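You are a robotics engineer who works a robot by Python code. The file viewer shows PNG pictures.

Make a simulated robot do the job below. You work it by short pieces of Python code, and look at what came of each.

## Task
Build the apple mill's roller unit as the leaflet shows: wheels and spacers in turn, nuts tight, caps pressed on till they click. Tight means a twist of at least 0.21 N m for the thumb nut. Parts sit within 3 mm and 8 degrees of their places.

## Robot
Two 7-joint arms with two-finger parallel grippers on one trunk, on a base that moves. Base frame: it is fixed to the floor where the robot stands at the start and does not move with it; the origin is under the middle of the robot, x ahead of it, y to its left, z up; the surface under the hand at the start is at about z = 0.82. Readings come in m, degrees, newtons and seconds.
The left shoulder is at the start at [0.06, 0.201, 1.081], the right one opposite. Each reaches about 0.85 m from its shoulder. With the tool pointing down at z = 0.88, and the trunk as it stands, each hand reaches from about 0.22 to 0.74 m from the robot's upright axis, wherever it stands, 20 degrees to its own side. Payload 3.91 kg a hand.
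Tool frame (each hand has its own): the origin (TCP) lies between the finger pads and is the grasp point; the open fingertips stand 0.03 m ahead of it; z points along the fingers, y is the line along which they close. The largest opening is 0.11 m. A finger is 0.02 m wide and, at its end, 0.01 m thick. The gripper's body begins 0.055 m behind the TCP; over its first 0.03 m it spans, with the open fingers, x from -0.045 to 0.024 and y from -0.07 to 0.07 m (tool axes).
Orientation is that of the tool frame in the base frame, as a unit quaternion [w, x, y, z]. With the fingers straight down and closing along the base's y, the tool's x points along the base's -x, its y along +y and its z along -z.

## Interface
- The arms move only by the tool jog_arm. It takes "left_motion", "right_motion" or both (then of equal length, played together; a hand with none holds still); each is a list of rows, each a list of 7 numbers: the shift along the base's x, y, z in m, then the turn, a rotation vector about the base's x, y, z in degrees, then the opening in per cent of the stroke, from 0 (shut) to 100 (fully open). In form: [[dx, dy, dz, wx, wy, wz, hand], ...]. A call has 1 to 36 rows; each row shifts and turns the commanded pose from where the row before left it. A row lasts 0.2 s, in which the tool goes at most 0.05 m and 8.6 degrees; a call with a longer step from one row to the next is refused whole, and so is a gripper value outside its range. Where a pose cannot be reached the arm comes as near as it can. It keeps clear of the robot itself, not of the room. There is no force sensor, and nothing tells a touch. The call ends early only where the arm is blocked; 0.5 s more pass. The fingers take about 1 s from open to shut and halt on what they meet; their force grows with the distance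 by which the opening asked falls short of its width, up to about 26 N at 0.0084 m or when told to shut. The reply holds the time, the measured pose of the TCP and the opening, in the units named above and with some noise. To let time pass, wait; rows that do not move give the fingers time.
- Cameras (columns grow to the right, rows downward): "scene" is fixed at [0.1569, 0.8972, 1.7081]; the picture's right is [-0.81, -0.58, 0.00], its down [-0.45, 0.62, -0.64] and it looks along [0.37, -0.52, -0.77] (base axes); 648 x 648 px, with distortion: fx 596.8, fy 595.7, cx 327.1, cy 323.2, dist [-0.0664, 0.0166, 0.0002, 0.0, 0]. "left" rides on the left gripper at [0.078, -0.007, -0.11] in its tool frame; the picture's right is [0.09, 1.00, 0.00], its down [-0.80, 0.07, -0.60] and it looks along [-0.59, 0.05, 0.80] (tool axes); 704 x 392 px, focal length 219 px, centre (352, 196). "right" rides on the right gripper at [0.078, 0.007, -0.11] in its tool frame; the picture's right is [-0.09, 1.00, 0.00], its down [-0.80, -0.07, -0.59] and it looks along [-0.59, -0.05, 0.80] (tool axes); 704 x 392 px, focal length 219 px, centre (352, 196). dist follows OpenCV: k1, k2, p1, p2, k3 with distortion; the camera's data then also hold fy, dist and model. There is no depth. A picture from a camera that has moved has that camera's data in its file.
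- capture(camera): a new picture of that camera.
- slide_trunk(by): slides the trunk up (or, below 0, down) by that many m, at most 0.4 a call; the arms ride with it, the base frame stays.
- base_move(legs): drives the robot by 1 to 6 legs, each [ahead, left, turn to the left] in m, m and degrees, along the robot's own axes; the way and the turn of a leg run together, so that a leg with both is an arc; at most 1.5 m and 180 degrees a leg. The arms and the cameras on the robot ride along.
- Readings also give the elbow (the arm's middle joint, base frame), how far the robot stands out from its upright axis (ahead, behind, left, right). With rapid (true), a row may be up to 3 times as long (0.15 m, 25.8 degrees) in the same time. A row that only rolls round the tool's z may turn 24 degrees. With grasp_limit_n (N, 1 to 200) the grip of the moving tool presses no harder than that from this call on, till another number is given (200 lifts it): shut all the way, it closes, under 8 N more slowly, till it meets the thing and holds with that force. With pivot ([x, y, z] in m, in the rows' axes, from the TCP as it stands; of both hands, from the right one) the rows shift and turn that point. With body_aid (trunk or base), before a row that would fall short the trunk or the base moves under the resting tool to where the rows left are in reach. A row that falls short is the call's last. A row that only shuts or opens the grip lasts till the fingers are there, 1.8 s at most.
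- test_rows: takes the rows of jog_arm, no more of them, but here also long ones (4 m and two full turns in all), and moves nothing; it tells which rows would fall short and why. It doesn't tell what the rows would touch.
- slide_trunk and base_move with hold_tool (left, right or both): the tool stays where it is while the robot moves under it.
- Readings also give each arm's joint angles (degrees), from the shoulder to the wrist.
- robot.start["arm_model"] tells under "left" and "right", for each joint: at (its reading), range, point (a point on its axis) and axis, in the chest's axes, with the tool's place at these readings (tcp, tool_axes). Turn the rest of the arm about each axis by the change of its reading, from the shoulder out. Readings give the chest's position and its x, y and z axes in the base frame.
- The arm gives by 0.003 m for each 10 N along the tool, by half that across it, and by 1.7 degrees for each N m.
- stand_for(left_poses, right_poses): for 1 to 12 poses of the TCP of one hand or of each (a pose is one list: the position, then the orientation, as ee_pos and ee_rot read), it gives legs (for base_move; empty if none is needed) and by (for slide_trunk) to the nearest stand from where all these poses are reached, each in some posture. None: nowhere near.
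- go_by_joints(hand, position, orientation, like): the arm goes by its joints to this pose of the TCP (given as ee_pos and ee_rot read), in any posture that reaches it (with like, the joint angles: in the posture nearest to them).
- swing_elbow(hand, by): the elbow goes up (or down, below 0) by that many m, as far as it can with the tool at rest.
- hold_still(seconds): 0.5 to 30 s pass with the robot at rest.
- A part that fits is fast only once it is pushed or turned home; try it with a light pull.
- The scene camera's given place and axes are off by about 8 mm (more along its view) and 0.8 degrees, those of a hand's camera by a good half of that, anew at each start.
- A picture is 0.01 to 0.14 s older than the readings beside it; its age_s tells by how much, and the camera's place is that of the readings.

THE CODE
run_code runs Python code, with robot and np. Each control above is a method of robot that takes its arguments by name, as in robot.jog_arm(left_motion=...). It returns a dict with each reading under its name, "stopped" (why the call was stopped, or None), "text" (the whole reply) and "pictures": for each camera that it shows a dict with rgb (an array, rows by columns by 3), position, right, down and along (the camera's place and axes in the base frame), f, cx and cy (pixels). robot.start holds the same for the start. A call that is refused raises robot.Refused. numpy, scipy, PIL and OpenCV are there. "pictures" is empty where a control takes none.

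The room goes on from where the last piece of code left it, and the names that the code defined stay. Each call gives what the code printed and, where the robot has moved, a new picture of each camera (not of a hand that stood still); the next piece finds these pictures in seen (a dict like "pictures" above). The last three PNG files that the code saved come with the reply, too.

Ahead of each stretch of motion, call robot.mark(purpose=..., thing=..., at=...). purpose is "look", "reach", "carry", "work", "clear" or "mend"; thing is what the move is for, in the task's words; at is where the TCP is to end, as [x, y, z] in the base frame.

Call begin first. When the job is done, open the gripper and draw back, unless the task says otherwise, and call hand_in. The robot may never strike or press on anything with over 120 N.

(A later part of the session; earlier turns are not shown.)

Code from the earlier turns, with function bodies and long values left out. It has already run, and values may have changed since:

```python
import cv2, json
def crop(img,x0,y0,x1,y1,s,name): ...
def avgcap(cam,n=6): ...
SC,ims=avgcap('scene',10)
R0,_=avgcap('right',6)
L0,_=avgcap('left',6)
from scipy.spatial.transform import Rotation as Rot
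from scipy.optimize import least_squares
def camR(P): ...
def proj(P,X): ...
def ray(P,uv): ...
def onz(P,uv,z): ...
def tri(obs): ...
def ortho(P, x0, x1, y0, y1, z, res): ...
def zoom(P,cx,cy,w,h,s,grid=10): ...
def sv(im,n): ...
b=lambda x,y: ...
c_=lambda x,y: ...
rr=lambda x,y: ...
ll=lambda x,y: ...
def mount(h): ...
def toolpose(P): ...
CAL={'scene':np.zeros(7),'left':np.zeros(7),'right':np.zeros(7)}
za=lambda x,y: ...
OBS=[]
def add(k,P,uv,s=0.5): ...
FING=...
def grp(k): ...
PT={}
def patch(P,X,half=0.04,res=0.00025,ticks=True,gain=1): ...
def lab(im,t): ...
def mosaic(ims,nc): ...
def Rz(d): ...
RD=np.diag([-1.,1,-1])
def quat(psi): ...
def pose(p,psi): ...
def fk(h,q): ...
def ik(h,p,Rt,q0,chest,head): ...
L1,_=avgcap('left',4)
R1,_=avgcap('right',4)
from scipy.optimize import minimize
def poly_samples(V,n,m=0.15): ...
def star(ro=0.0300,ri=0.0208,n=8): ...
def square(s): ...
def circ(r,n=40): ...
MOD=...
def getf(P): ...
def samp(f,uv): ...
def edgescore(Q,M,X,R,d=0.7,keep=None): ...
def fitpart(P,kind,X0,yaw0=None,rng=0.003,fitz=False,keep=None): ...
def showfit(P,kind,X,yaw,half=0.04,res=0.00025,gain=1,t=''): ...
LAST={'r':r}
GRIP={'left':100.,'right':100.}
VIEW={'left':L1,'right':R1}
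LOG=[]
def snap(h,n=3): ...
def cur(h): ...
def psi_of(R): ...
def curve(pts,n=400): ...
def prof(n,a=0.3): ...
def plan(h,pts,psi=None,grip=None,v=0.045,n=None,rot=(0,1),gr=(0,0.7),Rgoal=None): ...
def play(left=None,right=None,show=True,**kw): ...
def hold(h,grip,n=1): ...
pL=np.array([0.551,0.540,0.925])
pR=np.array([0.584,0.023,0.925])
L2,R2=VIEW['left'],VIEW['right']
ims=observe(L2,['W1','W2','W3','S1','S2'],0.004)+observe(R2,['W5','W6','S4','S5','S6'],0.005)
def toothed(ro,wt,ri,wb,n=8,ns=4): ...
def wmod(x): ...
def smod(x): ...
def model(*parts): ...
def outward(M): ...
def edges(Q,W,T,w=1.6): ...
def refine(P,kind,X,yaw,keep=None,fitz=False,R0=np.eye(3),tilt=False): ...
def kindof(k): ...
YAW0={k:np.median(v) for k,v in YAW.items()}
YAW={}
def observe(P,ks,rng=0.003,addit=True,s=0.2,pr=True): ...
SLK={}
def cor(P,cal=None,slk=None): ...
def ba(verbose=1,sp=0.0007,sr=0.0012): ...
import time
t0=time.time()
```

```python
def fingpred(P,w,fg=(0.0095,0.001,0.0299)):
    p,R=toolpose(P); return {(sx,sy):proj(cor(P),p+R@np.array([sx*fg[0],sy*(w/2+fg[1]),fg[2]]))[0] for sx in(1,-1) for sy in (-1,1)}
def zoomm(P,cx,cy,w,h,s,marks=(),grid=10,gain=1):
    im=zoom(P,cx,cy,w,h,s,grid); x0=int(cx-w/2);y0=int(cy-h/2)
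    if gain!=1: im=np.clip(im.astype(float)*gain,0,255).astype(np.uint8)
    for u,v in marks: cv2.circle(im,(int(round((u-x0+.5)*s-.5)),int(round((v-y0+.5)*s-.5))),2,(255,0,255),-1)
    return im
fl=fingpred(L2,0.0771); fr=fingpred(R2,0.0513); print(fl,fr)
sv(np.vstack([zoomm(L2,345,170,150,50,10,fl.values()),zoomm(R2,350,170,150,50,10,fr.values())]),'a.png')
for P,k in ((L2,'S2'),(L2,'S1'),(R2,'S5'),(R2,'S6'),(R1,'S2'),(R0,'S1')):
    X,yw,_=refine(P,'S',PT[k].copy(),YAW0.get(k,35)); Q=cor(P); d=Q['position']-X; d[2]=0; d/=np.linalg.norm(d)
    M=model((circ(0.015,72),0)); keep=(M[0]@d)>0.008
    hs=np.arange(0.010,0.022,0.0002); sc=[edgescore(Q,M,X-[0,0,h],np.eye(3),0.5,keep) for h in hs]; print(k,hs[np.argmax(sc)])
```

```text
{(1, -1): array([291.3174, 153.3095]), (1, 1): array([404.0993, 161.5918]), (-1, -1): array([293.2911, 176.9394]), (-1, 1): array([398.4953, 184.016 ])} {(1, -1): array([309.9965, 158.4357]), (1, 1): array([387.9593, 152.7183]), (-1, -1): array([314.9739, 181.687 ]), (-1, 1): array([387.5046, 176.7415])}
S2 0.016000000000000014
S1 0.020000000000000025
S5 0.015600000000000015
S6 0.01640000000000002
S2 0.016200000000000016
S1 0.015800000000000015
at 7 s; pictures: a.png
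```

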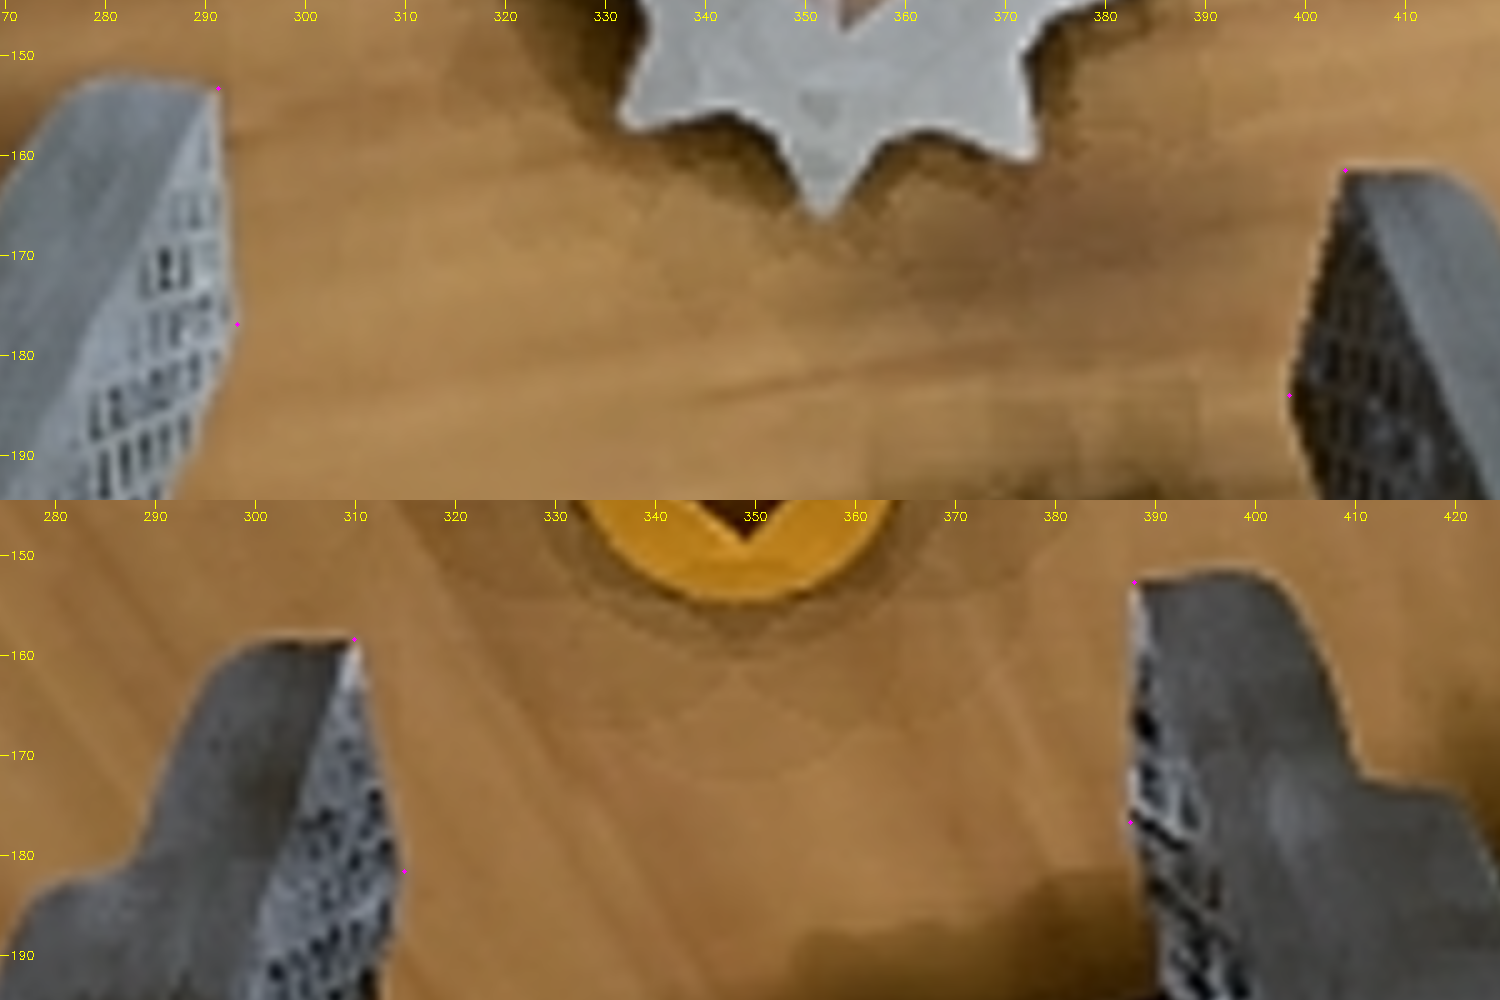

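```python
ZT=0.8208; ZG=ZT+0.033
Xw,yww,inf=refine(L2,'W',PT['W2'].copy(),38.2); print(Xw,yww,inf)
Xs,yws,inf=refine(R2,'S',PT['S6'].copy(),34); print(Xs,yws,inf)
ml=plan('left',[[Xw[0],Xw[1],0.89],[Xw[0],Xw[1],ZG]],yww-45,n=5)
mr=plan('right',[[Xs[0],Xs[1],0.89],[Xs[0],Xs[1],ZG]],79.4,n=5)
robot.mark(purpose="reach",thing="wheel and spacer",at=[Xw[0],Xw[1],ZG])
r=play(ml,mr); L3,R3=VIEW['left'],VIEW['right']
print(refine(L3,'W',Xw,yww),refine(R3,'S',Xs,yws))
```

```text
[0.5517 0.5443 0.8367] 38.15540286467748 {'med': 0.094, 'n': 119, 'size': array([ 0.04, -0.06]), 'tilt': array([-0.,  0.])}
[0.5842 0.0226 0.8368] 35.11189935897292 {'med': 0.087, 'n': 96, 'size': array([-0.05,  0.  ]), 'tilt': array([-0., -0.])}
left n 5 t 9.4 p [0.5528 0.5433 0.8541] err [ 1.  -1.   0.3] psi -6.98 tilt [-0.25  0.2 ] w 0.0771 rd-cam [-0.4  1.   1.3] q [8.0, 43.3, -5.8, 95.6, -25.4, 39.8, -9.2] chest z 1.081
right n 5 t 9.4 p [0.5849 0.0203 0.8559] err [ 0.7 -2.3  2.1] psi 79.46 tilt [ 0.26 -0.22] w 0.0513 rd-cam [-1.8  2.4  0.8] q [5.1, 39.4, 0.6, 110.6, -38.7, 34.3, -41.4] chest z 1.081
(array([0.5525, 0.5432, 0.8367]), np.float64(38.15373268808226), {'med': 0.1, 'n': 113, 'size': array([-0.  ,  0.05]), 'tilt': array([0., 0.])}) (array([0.5855, 0.0207, 0.8368]), np.float64(34.883550928331786), {'med': 0.066, 'n': 96, 'size': array([-0.06, -0.02]), 'tilt': array([-0.,  0.])})
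at 9 s; pictures: scene, right, left
```

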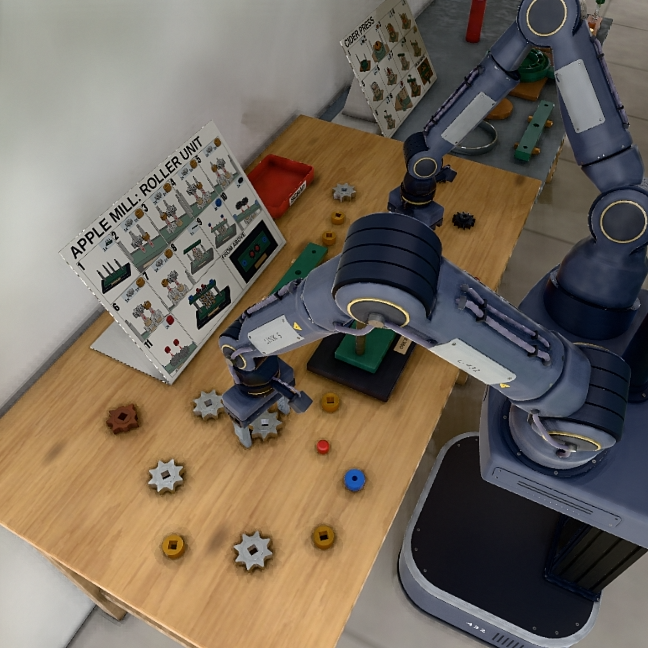

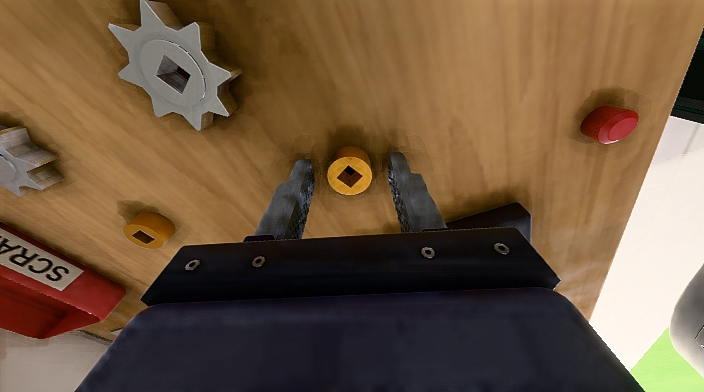

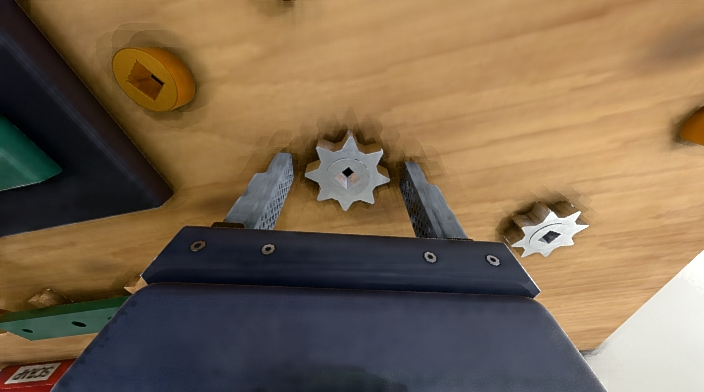

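```python
CMD={}; VIEWS=[]
def setpose(P,p,R):
    if 'given' not in P: P['given']=toolpose(P)
    Rm,pm=mount(P['cam']); P['position']=p+R@pm; P['right'],P['down'],P['along']=(R@Rm).T; P['cmd']=(p.copy(),R.copy())
for h,Vs,tg in (('left',(L1,L2,L3),((pL,-6.7),(np.array([Xw[0],Xw[1],ZG]),yww-45))),('right',(R1,R2,R3),((pR,79.4),(np.array([Xs[0],Xs[1],ZG]),79.4)))):
    g=[toolpose(V) for V in Vs]
    p=g[0][0].copy(); R=Rz(9.62)@RD; setpose(Vs[0],p,R)
    for i in (0,1):
        p=p+tg[i][0]-g[i][0]; R=Rz(tg[i][1])@RD@g[i][1].T@R; setpose(Vs[i+1],p,R)
    CMD[h]=(p,R); VIEWS+=list(Vs)
    rd=[np.array({'left':[0.3441,0.5602,1.1721],'right':[0.5549,0.2747,1.0975]}[h])]+[l[5] for l in LOG if l[0]==h]
    for V,x in zip(Vs,rd):
        V['rd']=x
        print(h,V['cmd'][0],'cam-cmd',np.round((V['given'][0]-V['cmd'][0])*1e3,1),np.round(Rot.from_matrix(V['given'][1]@V['cmd'][1].T).as_rotvec(degrees=True),2),'rd-cmd',np.round((x-V['cmd'][0])*1e3,1),'tilt',np.degrees(V['cmd'][1][:2,2]))
observe(L3,['W2','W3','S1'],0.003); observe(R3,['W6','S5','S6'],0.003)
OFF={'left':np.zeros(6),'right':np.zeros(6)}; SLK={}
def cor(P,cal=None,slk=None,off=None):
    P=P.get('raw',P)
    e=(cal or CAL)[P['cam']]; R=camR(P); Q=dict(P); Q['raw']=P
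    pos=P['position']+R@e[:3]; R2=R@Rot.from_rotvec(e[3:6]).as_matrix()
    if P['cam']!='scene':
        s=np.zeros(6) if slk is None else slk
        if 'cmd' in P: s=s+(off or OFF)[P['cam']]
        Rs=Rot.from_rotvec(s[3:]).as_matrix(); c=P['cmd'][0] if 'cmd' in P else P['position']
        pos=c+s[:3]+Rs@(pos-c); R2=Rs@R2
        if 'cmd' in P: Q['tool']=(c+s[:3],Rs@P['cmd'][1])
    Q['position']=pos; Q['right'],Q['down'],Q['along']=R2.T
    Q['f']=P['f']*(1+e[6])
    if 'fy' in P: Q['fy']=P['fy']*(1+e[6])
    return Q
def ba(verbose=1,sp=0.0004,sr=0.001):
    names=sorted({o[0] for o in OBS}); groups=sorted({grp(k) for k in names if grp(k)})
    views={}
    for i,(k,P,uv,s) in enumerate(OBS): views.setdefault(id(P),(P,[]))[1].append(i)
    hv=[k for k,(P,ii) in views.items() if P['cam']!='scene']
    SS=np.array([[sp]*3+[sr]*3 if 'cmd' in views[k][0] else [0.0012]*3+[0.003]*3 for k in hv])
    x0=[np.concatenate([CAL[c] for c in ('scene','left','right')]),np.array([0.0095,0.001,0.03]),OFF['left'],OFF['right']]
    for k in names:
        if k not in PT:
            o=[(cor(P),uv) for kk,P,uv,s in OBS if kk==k]
            PT[k]=tri(o)[0] if len(o)>1 else onz(o[0][0],o[0][1],0.84)[0]
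        x0.append(PT[k])
    x0.append([np.mean([PT[k][2] for k in names if grp(k)==g]) for g in groups])
    x0+= [SLK.get(k,np.zeros(6)) for k in hv]; x0=np.concatenate(x0)
    idx={k:i for i,k in enumerate(names)}; a=36+3*len(names); b2=a+len(groups)
    UV=np.array([o[2] for o in OBS]); SG=np.array([o[3] for o in OBS])[:,None]; IX=np.array([idx[o[0]] for o in OBS])
    DV={h:np.array([np.r_[(V['given'][0]+V['rd'])/2-V['cmd'][0],Rot.from_matrix(V['given'][1]@V['cmd'][1].T).as_rotvec()] for V in VIEWS if V['cam']==h]) for h in OFF}
    def res(x,det=False):
        cal={'scene':x[:7],'left':x[7:14],'right':x[14:21]}; fg=x[21:24]; off={'left':x[24:30],'right':x[30:36]}
        X=x[36:a].reshape(-1,3); Z=dict(zip(groups,x[a:b2])); sl=dict(zip(hv,x[b2:].reshape(-1,6)))
        E=np.zeros((len(OBS),2))
        for k,(P,ii) in views.items(): E[ii]=proj(cor(P,cal,sl.get(k),off),X[IX[ii]])-UV[ii]
        r=[(E/SG).ravel()]; EF=[]; cc={h:tcam(h,cal) for h in off}
        for (h,P,(sx,sy),w,uv) in FING: EF.append(proj(cc[h],np.array([sx*fg[0],sy*(w/2+fg[1]),fg[2]]))[0]-uv)
        r.append(np.array(EF).ravel()/0.4)
        r.append((fg-[0.01,0,0.03])/[0.001,0.001,0.0007])
        r.append(x[:7]/[.006,.006,.012,.01,.01,.01,.002])
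        for c in (x[7:14],x[14:21]): r.append(c/[.003,.003,.005,.006,.006,.006,.001])
        for h in off: r.append((off[h]-DV[h].mean(0))/np.array([.001]*3+[.003]*3)*np.sqrt(len(DV[h])))
        r.append(np.array([(X[idx[k],2]-Z[grp(k)])/0.0002 for k in names if grp(k)]))
        r.append((x[b2:].reshape(-1,6)/SS).ravel())
        if det: return cal,fg,X,Z,E,np.array(EF),sl,off
        return np.concatenate(r)
    s=least_squares(res,x0,loss='soft_l1',f_scale=1.5,x_scale='jac',max_nfev=15)
    cal,fg,X,Z,E,EF,sl,off=res(s.x,True); CAL.update(cal); SLK.update(sl); OFF.update(off)
    for k in names: PT[k]=X[idx[k]]
    C=np.linalg.inv(s.jac.T@s.jac); sd=np.sqrt(np.diag(C))
    if verbose:
        for i,c in enumerate(cal): print(c,np.round(cal[c][:3]*1000,2),np.round(np.degrees(cal[c][3:6]),2),round(cal[c][6],4),'sd',np.round(sd[7*i:7*i+3]*1000,1))
        for h in off: print('off',h,np.round(off[h][:3]*1e3,2),np.round(np.degrees(off[h][3:]),2))
        print('finger',fg); print({k:round(float(v),4) for k,v in Z.items()}); print('med',np.median(np.abs(E)),'cost',s.cost)
        for k in hv[-8:]: print(views[k][0]['cam'],len(views[k][1]),np.round(sl[k][:3]*1000,2),np.round(np.degrees(sl[k][3:]),2),np.round(np.abs(E[views[k][1]]).mean(),2))
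    if verbose>1:
        for k in names:
            if k[:2] in('sh','po'): print(k,PT[k],np.round(sd[36+3*idx[k]:39+3*idx[k]]*1000,1),np.round(np.array([E[i] for i,o in enumerate(OBS) if o[0]==k]).ravel(),1))
def tcam(h,cal=None,P=None):
    Rm,pm=mount(h); e=(cal or CAL)[h]; R2=Rm@Rot.from_rotvec(e[3:6]).as_matrix()
    return dict(position=pm+Rm@e[:3],right=R2[:,0],down=R2[:,1],along=R2[:,2],f=219.1*(1+e[6]),cx=352.,cy=196.)
FING+=[('left',L2,(1,-1),0.0771,(291.2,153.3)),('left',L2,(-1,-1),0.0771,(293.2,176.9)),('left',L2,(1,1),0.0771,(403.9,161.6)),('left',L2,(-1,1),0.0771,(398.5,184.2)),
('right',R2,(1,-1),0.0513,(310.1,158.6)),('right',R2,(-1,-1),0.0513,(314.9,181.6)),('right',R2,(1,1),0.0513,(387.9,152.8)),('right',R2,(-1,1),0.0513,(387.6,176.7))]
ba(2)
sv(mosaic([lab(patch(P,PT[k],0.012,0.0001),k) for P,k in ((R1,'postL'),(R1,'shL'),(R1,'shR'),(R1,'postR'),(L1,'postL'),(L1,'shL'),(L1,'shR'),(L1,'postR'),(R0,'postL'),(R0,'shL'),(R0,'shR'),(SC,'postR'))],4),'a.png')
```

```text
left [0.3431 0.56   1.1711] cam-cmd [0. 0. 0.] [-0.26  0.01 -0.02] rd-cmd [1.  0.2 1. ] tilt [0. 0.]
left [0.551 0.54  0.925] cam-cmd [-0.5 -1.4  0.9] [-0.41 -0.06  0.22] rd-cmd [-0.  -2.2  1. ] tilt [0.0873 0.2505]
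left [0.5523 0.5457 0.8529] cam-cmd [ 0.5 -2.4  1.2] [-0.21  0.19  0.09] rd-cmd [ 0.1 -1.4  2.5] tilt [-0.0565  0.4107]
right [0.5547 0.2754 1.0977] cam-cmd [0. 0. 0.] [-0.05 -0.04 -0.07] rd-cmd [ 0.2 -0.7 -0.2] tilt [0. 0.]
right [0.584 0.023 0.925] cam-cmd [-1.5 -1.3 -3.1] [-0.02  0.29 -0.01] rd-cmd [ 0.  -2.7 -4.8] tilt [-0.0655 -0.0204]
right [0.5857 0.024  0.8569] cam-cmd [-0.8 -3.6 -1. ] [-0.24  0.02  0.05] rd-cmd [-2.6 -1.3 -0.2] tilt [0.2857 0.017 ]
W2 [-0.   2.1  0. ] 38.0 {'med': 0.09, 'n': 114, 'size': array([-0.12,  0.01]), 'tilt': array([0., 0.])}
W3 [ 0.6  1.9 -0. ] 66.6 {'med': 0.1, 'n': 118, 'size': array([ 0.05, -0.03]), 'tilt': array([ 0., -0.])}
S1 [ 0.1  3.8 -0. ] 39.6 {'med': 0.239, 'n': 96, 'size': array([-0.43,  0.3 ]), 'tilt': array([0., 0.])}
W6 [1.9 2.6 0. ] 30.5 {'med': 0.123, 'n': 120, 'size': array([-0.1 ,  0.14]), 'tilt': array([ 0., -0.])}
S5 [ 2.7  3.  -0. ] 15.5 {'med': 0.156, 'n': 95, 'size': array([-0.32,  0.04]), 'tilt': array([-0.,  0.])}
S6 [1.9 2.7 0. ] 34.8 {'med': 0.063, 'n': 96, 'size': array([0.07, 0.03]), 'tilt': array([-0.,  0.])}
scene [ 0.66 -2.24  1.02] [ 0.31 -0.61 -0.44] 0.0006 sd [2.2 2.  2.6]
left [ 1.86 -0.14  0.16] [0.22 0.45 0.35] 0.0004 sd [0.4 0.6 1. ]
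right [ 0.81 -0.82  3.82] [-0.27  0.31 -0.3 ] 0.0004 sd [0.3 0.5 1. ]
off left [-0.28 -1.49  1.1 ] [-0.26  0.12  0.09]
off right [-0.63 -1.3  -1.3 ] [-0.1   0.05  0.02]
finger [0.0095 0.001  0.0297]
{'zG': 0.8353, 'zW': 0.8366, 'zcap': 0.8348, 'zg': 0.8546, 'zk': 0.8379, 'znut': 0.8381, 'zpl': 0.8462, 'zpost': 0.9782, 'zsh': 0.9927}
med 0.06726014838736205 cost 50.87196197496496
right 22 [ 0.62  0.45 -0.18] [0.03 0.03 0.04] 0.22
left 15 [ 0.28  0.05 -0.42] [ 0.08 -0.01 -0.01] 0.27
right 12 [0.21 0.48 0.26] [ 0.   -0.02  0.01] 0.04
left 8 [ 0.03  1.27 -0.03] [ 0.09 -0.   -0.07] 0.08
left 5 [-0.23 -0.47 -0.02] [-0.05  0.02  0.08] 0.04
right 4 [ 0.07  0.17 -2.43] [ 0.01  0.04 -0.  ] 0.06
left 3 [-0.03 -0.29  0.06] [-0.01  0.01 -0.  ] 0.05
right 3 [-0.18 -0.62  0.59] [-0.01 -0.03  0.  ] 0.06
postL [0.4996 0.339  0.9782] [0.8 0.9 1.3] [ 0.3  0.6  0.   0.3 -0.2  0.2]
postR [0.5314 0.1562 0.9782] [1.3 1.6 1.3] [ 0. -0.]
shL [0.5116 0.2713 0.9926] [0.9 0.9 1.3] [ 0.2 -0.1  0.1  0.1]
shR [0.5192 0.2259 0.9927] [0.9 0.9 1.3] [-0.2  0.1 -0.1 -0.1]
at 9 s; pictures: a.png
```

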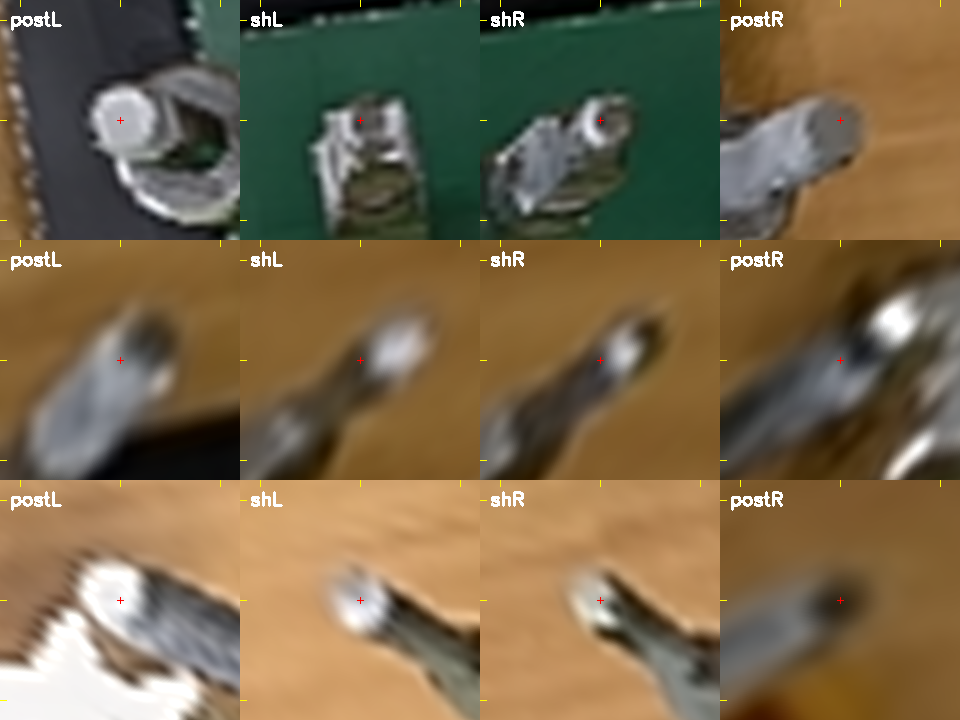

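```python
def snap(h,n=3,r=None):
    P,_=avgcap(h,n); P['cam']=h
    if h!='scene':
        setpose(P,*CMD[h]); P['w']=LAST['r'][h+'_width']; P['rd']=np.array(LAST['r'][h+'_ee_pos']); VIEW[h]=P; VIEWS.append(P)
    return P
def cur(h):
    p,R=CMD[h]; return p+OFF[h][:3],Rot.from_rotvec(OFF[h][3:]).as_matrix()@R
def plan(h,pts,psi=None,grip=None,v=0.045,n=None,rot=(0,1),gr=0,Rgoal=None,start=None,g0=None,a=0.3):
    p0,R0_=start or cur(h); C,s=curve([p0]+[np.array(p,float) for p in pts])
    Rg=Rgoal if Rgoal is not None else (R0_ if psi is None else Rz(psi)@RD)
    w=Rot.from_matrix(Rg@R0_.T).as_rotvec(degrees=True)
    m=n or 1
    while True:
        u=prof(m,a); X=np.c_[[np.interp(u*s[-1],s,C[:,i]) for i in range(3)]].T if s[-1]>1e-7 else np.tile(p0,(m+1,1))
        fr=np.clip((u-rot[0])/(rot[1]-rot[0]),0,1); dX=np.diff(X,axis=0); dW=np.diff(fr)[:,None]*w
        if np.linalg.norm(dX,axis=1).max()<=v and np.linalg.norm(dW,axis=1).max()<=8.3: break
        m+=1
    g0=GRIP[h] if g0 is None else g0; g1=g0 if grip is None else grip
    G=np.where(u[1:]>gr,g1,g0) if gr>0 else np.full(m,g1)
    return np.c_[dX,dW,G]
def after(pose_,m):
    p,R=pose_; p=p+m[:,:3].sum(0)
    for w in m[:,3:6]: R=Rot.from_rotvec(w,degrees=True).as_matrix()@R
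    return p,R
def play(left=None,right=None,show=True,**kw):
    rows={h:np.round(np.array(m,float),6) for h,m in (('left',left),('right',right)) if m is not None}
    n=max(len(m) for m in rows.values()); assert n<=36,n
    for h in rows:
        m=rows[h]
        if len(m)<n: rows[h]=np.vstack([m,np.tile(np.r_[np.zeros(6),m[-1,6]],(n-len(m),1))])
    r=robot.jog_arm(**{h+'_motion':m.tolist() for h,m in rows.items()},**kw); LAST['r']=r; LAST['rows']=rows
    if r['stopped']: print('STOPPED',r['stopped'],r['text'])
    for h,m in rows.items():
        GRIP[h]=m[-1,6]; CMD[h]=after(CMD[h],m); V=snap(h); p,R=cur(h)
        if show: print(h,'n',n,'t',r['clock'],'p',p,'psi %.2f'%psi_of(R),'w',r[h+'_width'],'cam',np.round((V['given'][0]-p)*1e3,1),np.round(Rot.from_matrix(V['given'][1]@R.T).as_rotvec(degrees=True),2),'rd',np.round((V['rd']-p)*1e3,1),'q',r[h+'_joint angles'],'cz',r['chest position'][2])
    return r
def toolview(P):
    # the picture with its camera given in the tool frame, turned so that z is up (x ahead, y left at psi 0)
    Q=tcam(P['cam']); Q={k:(RD@v if isinstance(v,np.ndarray) else v) for k,v in Q.items()}
    Q.update(rgb=P['rgb'],sm=getf(P),cam='id'); return Q
_cor=cor
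def cor(P,*a,**k): return P if P.get('cam')=='id' else _cor(P,*a,**k)
def inhand(P,kind,X0=(0,0,-0.017),yaw0=None,tilt=False,rng=0.003):
    Q=toolview(P); X,yw,_=fitpart(Q,kind,np.array(X0,float),yaw0,rng)
    Xa,ya,ia=refine(Q,kind,X,yw); Xb,yb,ib=refine(Q,kind,X,yw,fitz=True,tilt=tilt)
    print('in hand',np.round(Xa*1e3,2),round(ya,2),ia,'| free z',np.round(Xb*1e3,2),round(yb,2),ib)
    return Xa,ya,Xb,yb
robot.mark(purpose="reach",thing="wheel and spacer",at=cur('left')[0].tolist())
r=play(hold('left',0),hold('right',0),grasp_limit_n=12)
L4,R4=VIEW['left'],VIEW['right']
hw=inhand(L4,'W',(0,0,0.8366-0.8541),45); hs=inhand(R4,'S',(0,0,0.8366-0.8562),-44.5)
sv(np.hstack([zoom(L4,348,175,130,100,6),zoom(R4,348,175,100,100,6)]),'a.png')
```

```text
left n 1 t 11.0 p [0.552  0.5442 0.854 ] psi -6.98 w 0.0579 cam [ 0.4 -0.4  1.4] [ 0.2  -0.05  0.12] rd [-1.1 -0.  -0.8] q [7.9, 43.3, -6.0, 95.9, -25.5, 39.5, -9.0] cz 1.081
right n 1 t 11.0 p [0.585  0.0226 0.8556] psi 79.43 w 0.0295 cam [-1.5 -0.4  1.9] [ 0.07  0.01 -0.13] rd [-1.8 -1.1  0.5] q [5.2, 39.3, 0.8, 110.6, -38.6, 34.3, -41.5] cz 1.081
in hand [  0.28  -0.2  -17.5 ] 45.28 {'med': 0.107, 'n': 119, 'size': array([0.04, 0.05]), 'tilt': array([-0., -0.])} | free z [ -0.08  -0.22 -16.91] 45.28 {'med': 0.111, 'n': 117, 'size': array([-0.02,  0.01]), 'tilt': array([-0., -0.])}
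in hand [  0.02   0.08 -19.6 ] -44.31 {'med': 0.075, 'n': 96, 'size': array([-0.09, -0.01]), 'tilt': array([0., 0.])} | free z [  0.44   0.04 -20.3 ] -44.31 {'med': 0.075, 'n': 96, 'size': array([-0.01,  0.02]), 'tilt': array([0., 0.])}
at 11 s; pictures: scene, right, left, a.png
```

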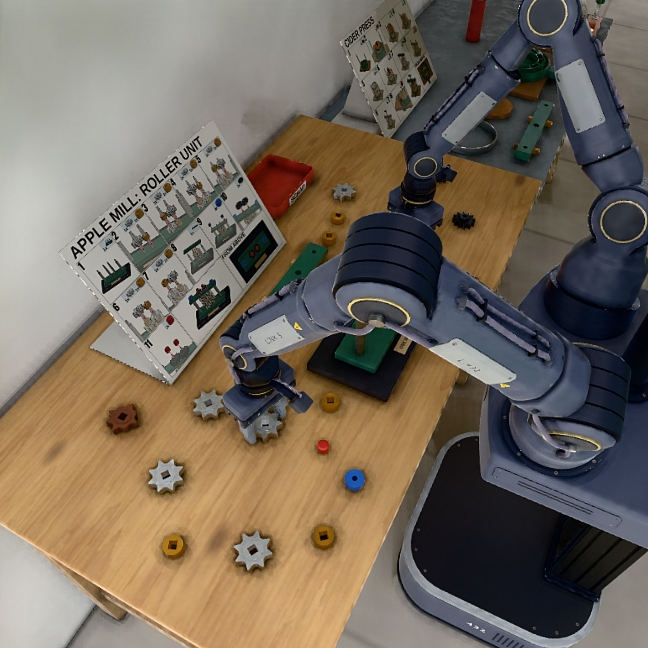

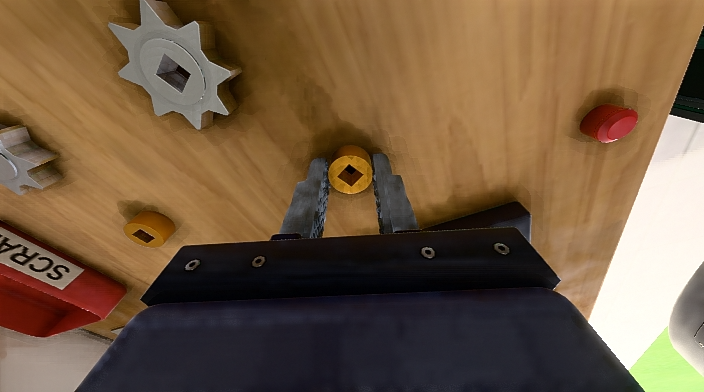

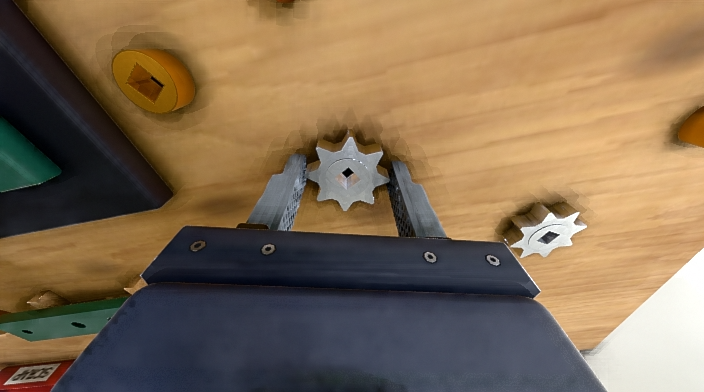

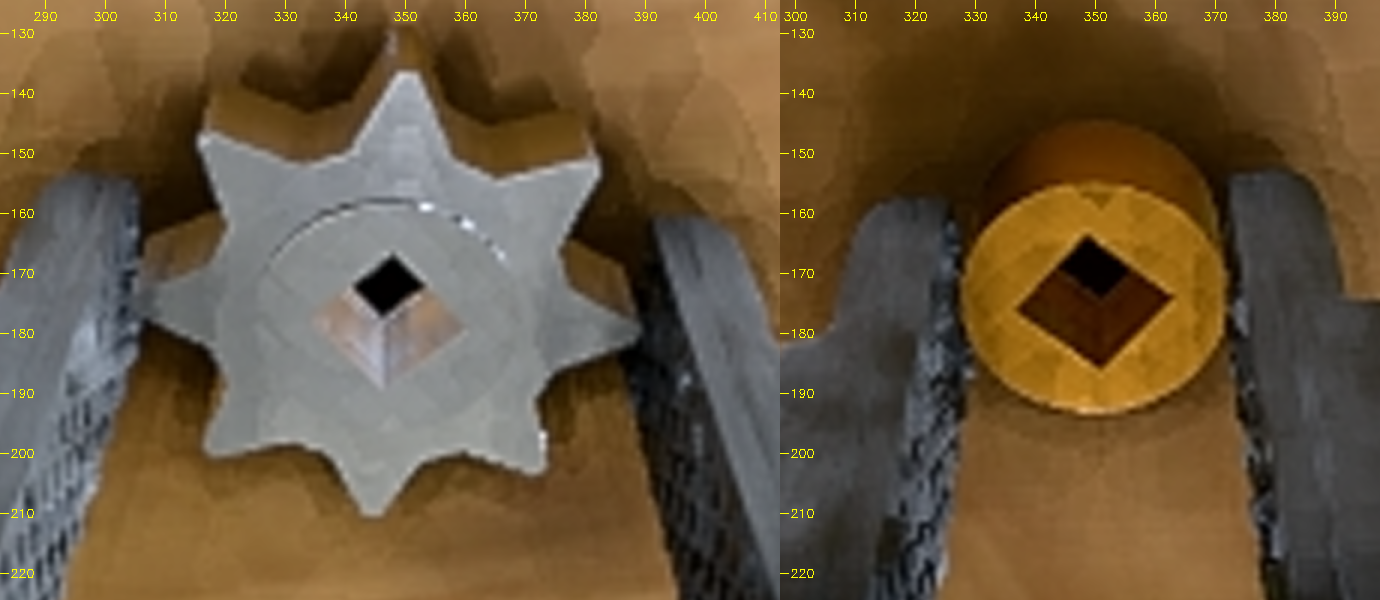

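```python
UY=9.75
def clear(h,m,rpart=0.03,skip=(),start=None,w=0.06):
    # least gap between fingers/part/body and the four rods along the rows
    ps=start or cur(h); out=[]
    pts=[np.array([x,sy*(w/2+t),z]) for x in(-.01,.01) for sy in(-1,1) for t in(0,0.012) for z in(0.03,0.0)]
    pts+=[np.array([rpart*np.cos(a),rpart*np.sin(a),0.035]) for a in np.arange(0,6.28,0.4)] if rpart else []
    pts+=[np.array([x,y,-0.055]) for x in np.linspace(-.045,.024,6) for y in np.linspace(-.07,.07,11)]
    pts=np.array(pts)
    for row in m:
        g=[]
        for k in range(3):
            ps=after(ps,row[None]/3); W=pts@ps[1].T+ps[0]
            for n_ in('postL','shL','shR','postR'):
                if n_ in skip: continue
                dh=np.maximum(np.linalg.norm(W[:,:2]-PT[n_][:2],axis=1)-0.009,0); dz=np.maximum(W[:,2]-PT[n_][2],0); g.append(np.hypot(dh,dz).min())
        out.append(min(g))
    return np.round(np.array(out)*1000)
p=cur('left')[0]; tL=np.r_[PT['shL'][:2],1.048]
ml=plan('left',[p+[0,0,0.10],[0.55,0.53,1.065],[0.52,0.37,1.065],tL],UY-hw[1],rot=(0.15,0.9))
q=cur('right')[0]
mr=plan('right',[q+[0,0,0.10],[0.565,0.04,1.05]],UY-hs[1],n=len(ml),rot=(0.2,1))
print(clear('left',ml),clear('right',mr,0.015,w=0.03))
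robot.mark(purpose="carry",thing="wheel",at=tL.tolist())
r=play(ml,mr); L5,R5=VIEW['left'],VIEW['right']
hw=inhand(L5,'W',hw[0],45); hs=inhand(R5,'S',hs[0],-44.5)
sv(zoomm(L5,340,125,300,230,5,proj(cor(L5),[PT[k] for k in('postL','shL','shR','postR','gNL','gFL','gNR','kNL','kFL','kFR','kNR')])),'a.png')
```

```text
[131. 131. 129. 129. 132. 117.  87.  61.  47.  39.  25.  24.  22.] [68. 68. 67. 65. 61. 59. 61. 68. 80. 93. 92. 93. 94.]
left n 13 t 14.6 p [0.5116 0.2713 1.048 ] psi -35.53 w 0.0579 cam [ 2.1 -1.2  1.4] [ 0.12 -0.41  0.15] rd [ 0.6 -1.   0.8] q [-24.6, 28.8, 11.0, 99.9, -24.2, 65.4, 2.5] cz 1.081
right n 13 t 14.6 p [0.565 0.04  1.05 ] psi 54.06 w 0.0295 cam [-0.  -1.7  1.3] [ 0.01 -0.11  0.21] rd [-0.3 -1.9  0.3] q [-4.6, 15.4, 5.2, 105.3, -23.7, 64.7, -23.8] cz 1.081
in hand [  0.23  -0.21 -17.5 ] 45.23 {'med': 0.085, 'n': 118, 'size': array([-0.05,  0.07]), 'tilt': array([-0., -0.])} | free z [  0.35  -0.2  -17.68] 45.22 {'med': 0.087, 'n': 119, 'size': array([-0.02,  0.07]), 'tilt': array([-0., -0.])}
in hand [ -0.1    0.08 -19.6 ] -44.11 {'med': 0.091, 'n': 96, 'size': array([-0.19,  0.1 ]), 'tilt': array([-0.,  0.])} | free z [  0.81  -0.01 -21.12] -44.12 {'med': 0.088, 'n': 96, 'size': array([-0.01,  0.17]), 'tilt': array([-0.,  0.])}
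at 15 s; pictures: scene, right, left, a.png
```

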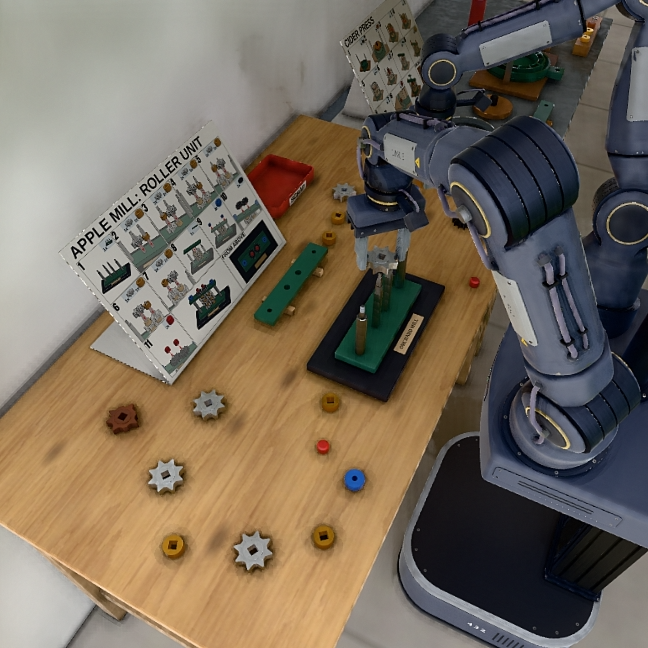

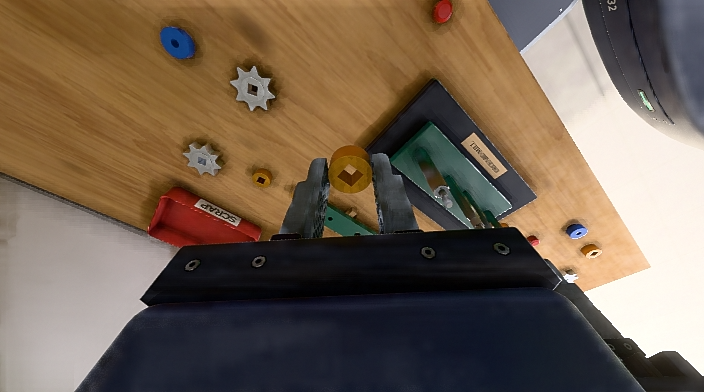

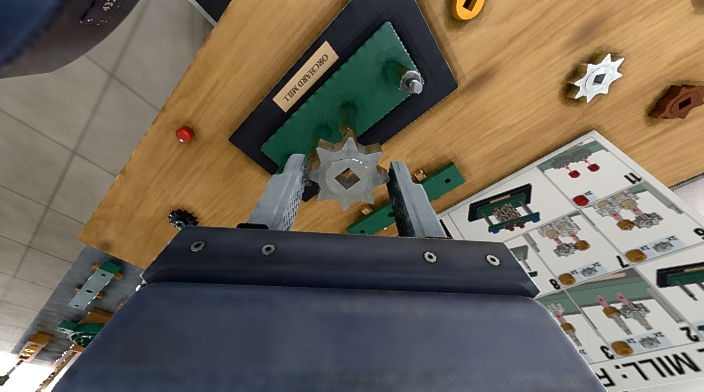

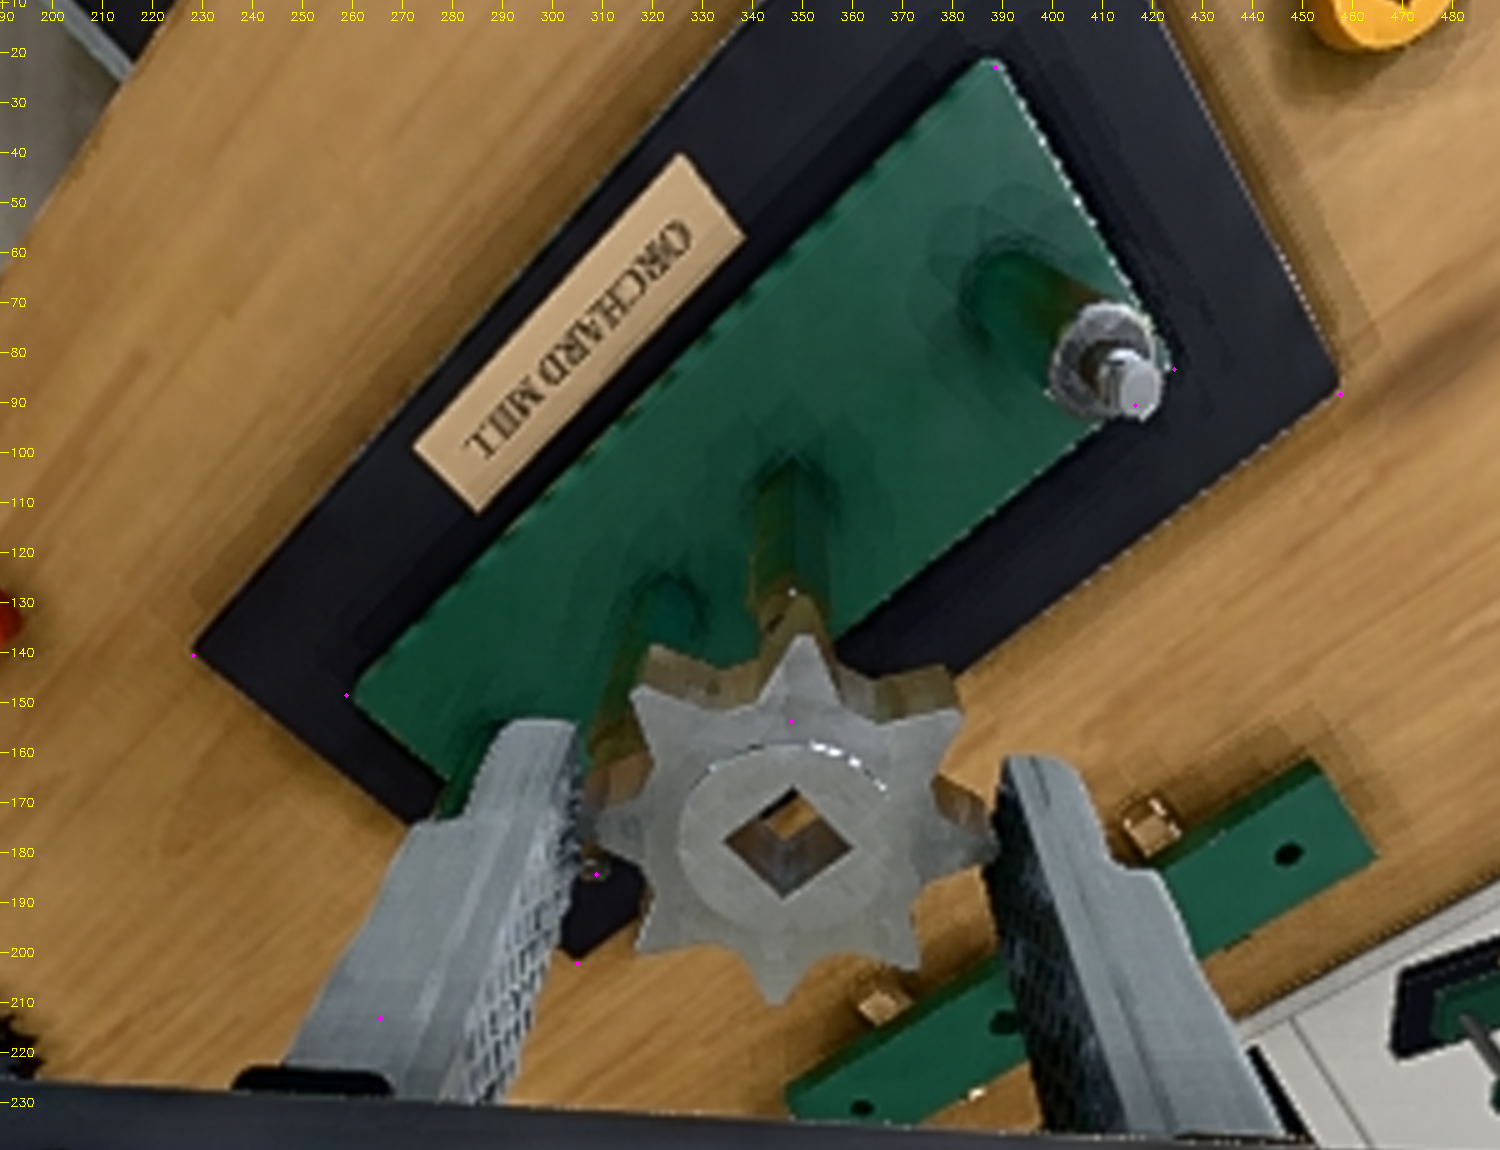

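```python
def toU(X): return (np.atleast_2d(X)-[U['cx'],U['cy'],0])@Rz(U['yaw'])
U=dict(cx=0.5154,cy=0.2486,yaw=9.7)
print({k:np.round(toU(PT[k])[0],4) for k in('postL','shL','shR','postR','gNL','gFL','gNR','kNL','kFL','kFR','kNR')})
print(toU(onz(cor(L5),[(325.5,40),(338.8,57),(285,112.3),(272,98.7)],0.839)))
ims=[lab(patch(P,PT[k],0.014,0.0001),k) for P,k in ((L5,'postL'),(L5,'shR'),(R5,'postR'),(R1,'postL'),(R1,'postR'),(R0,'postL'),(L0,'postL'),(L1,'postL'))]
sv(mosaic(ims,4),'a.png')
sv(zoom(R0,545,155,90,60,16),'b.png'); sv(zoom(L1,135,155,170,60,9),'c.png')
```

```text
{'postL': array([-0.0003,  0.0917,  0.9782]), 'shL': array([0.    , 0.023 , 0.9926]), 'shR': array([-0.0001, -0.023 ,  0.9927]), 'postR': array([ 0.0002, -0.0938,  0.9782]), 'gNL': array([-0.0391,  0.1145,  0.8546]), 'gFL': array([0.0388, 0.115 , 0.8547]), 'gNR': array([-0.0425, -0.1145,  0.8546]), 'kNL': array([-0.0785,  0.1481,  0.8379]), 'kFL': array([0.0783, 0.1479, 0.8379]), 'kFR': array([ 0.0768, -0.1489,  0.8379]), 'kNR': array([-0.0794, -0.1492,  0.8379])}
[[-0.0733  0.0504  0.839 ]
 [-0.0505  0.051   0.839 ]
 [-0.0507 -0.0509  0.839 ]
 [-0.0736 -0.0503  0.839 ]]
at 15 s; pictures: a.png, b.png, c.png
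```

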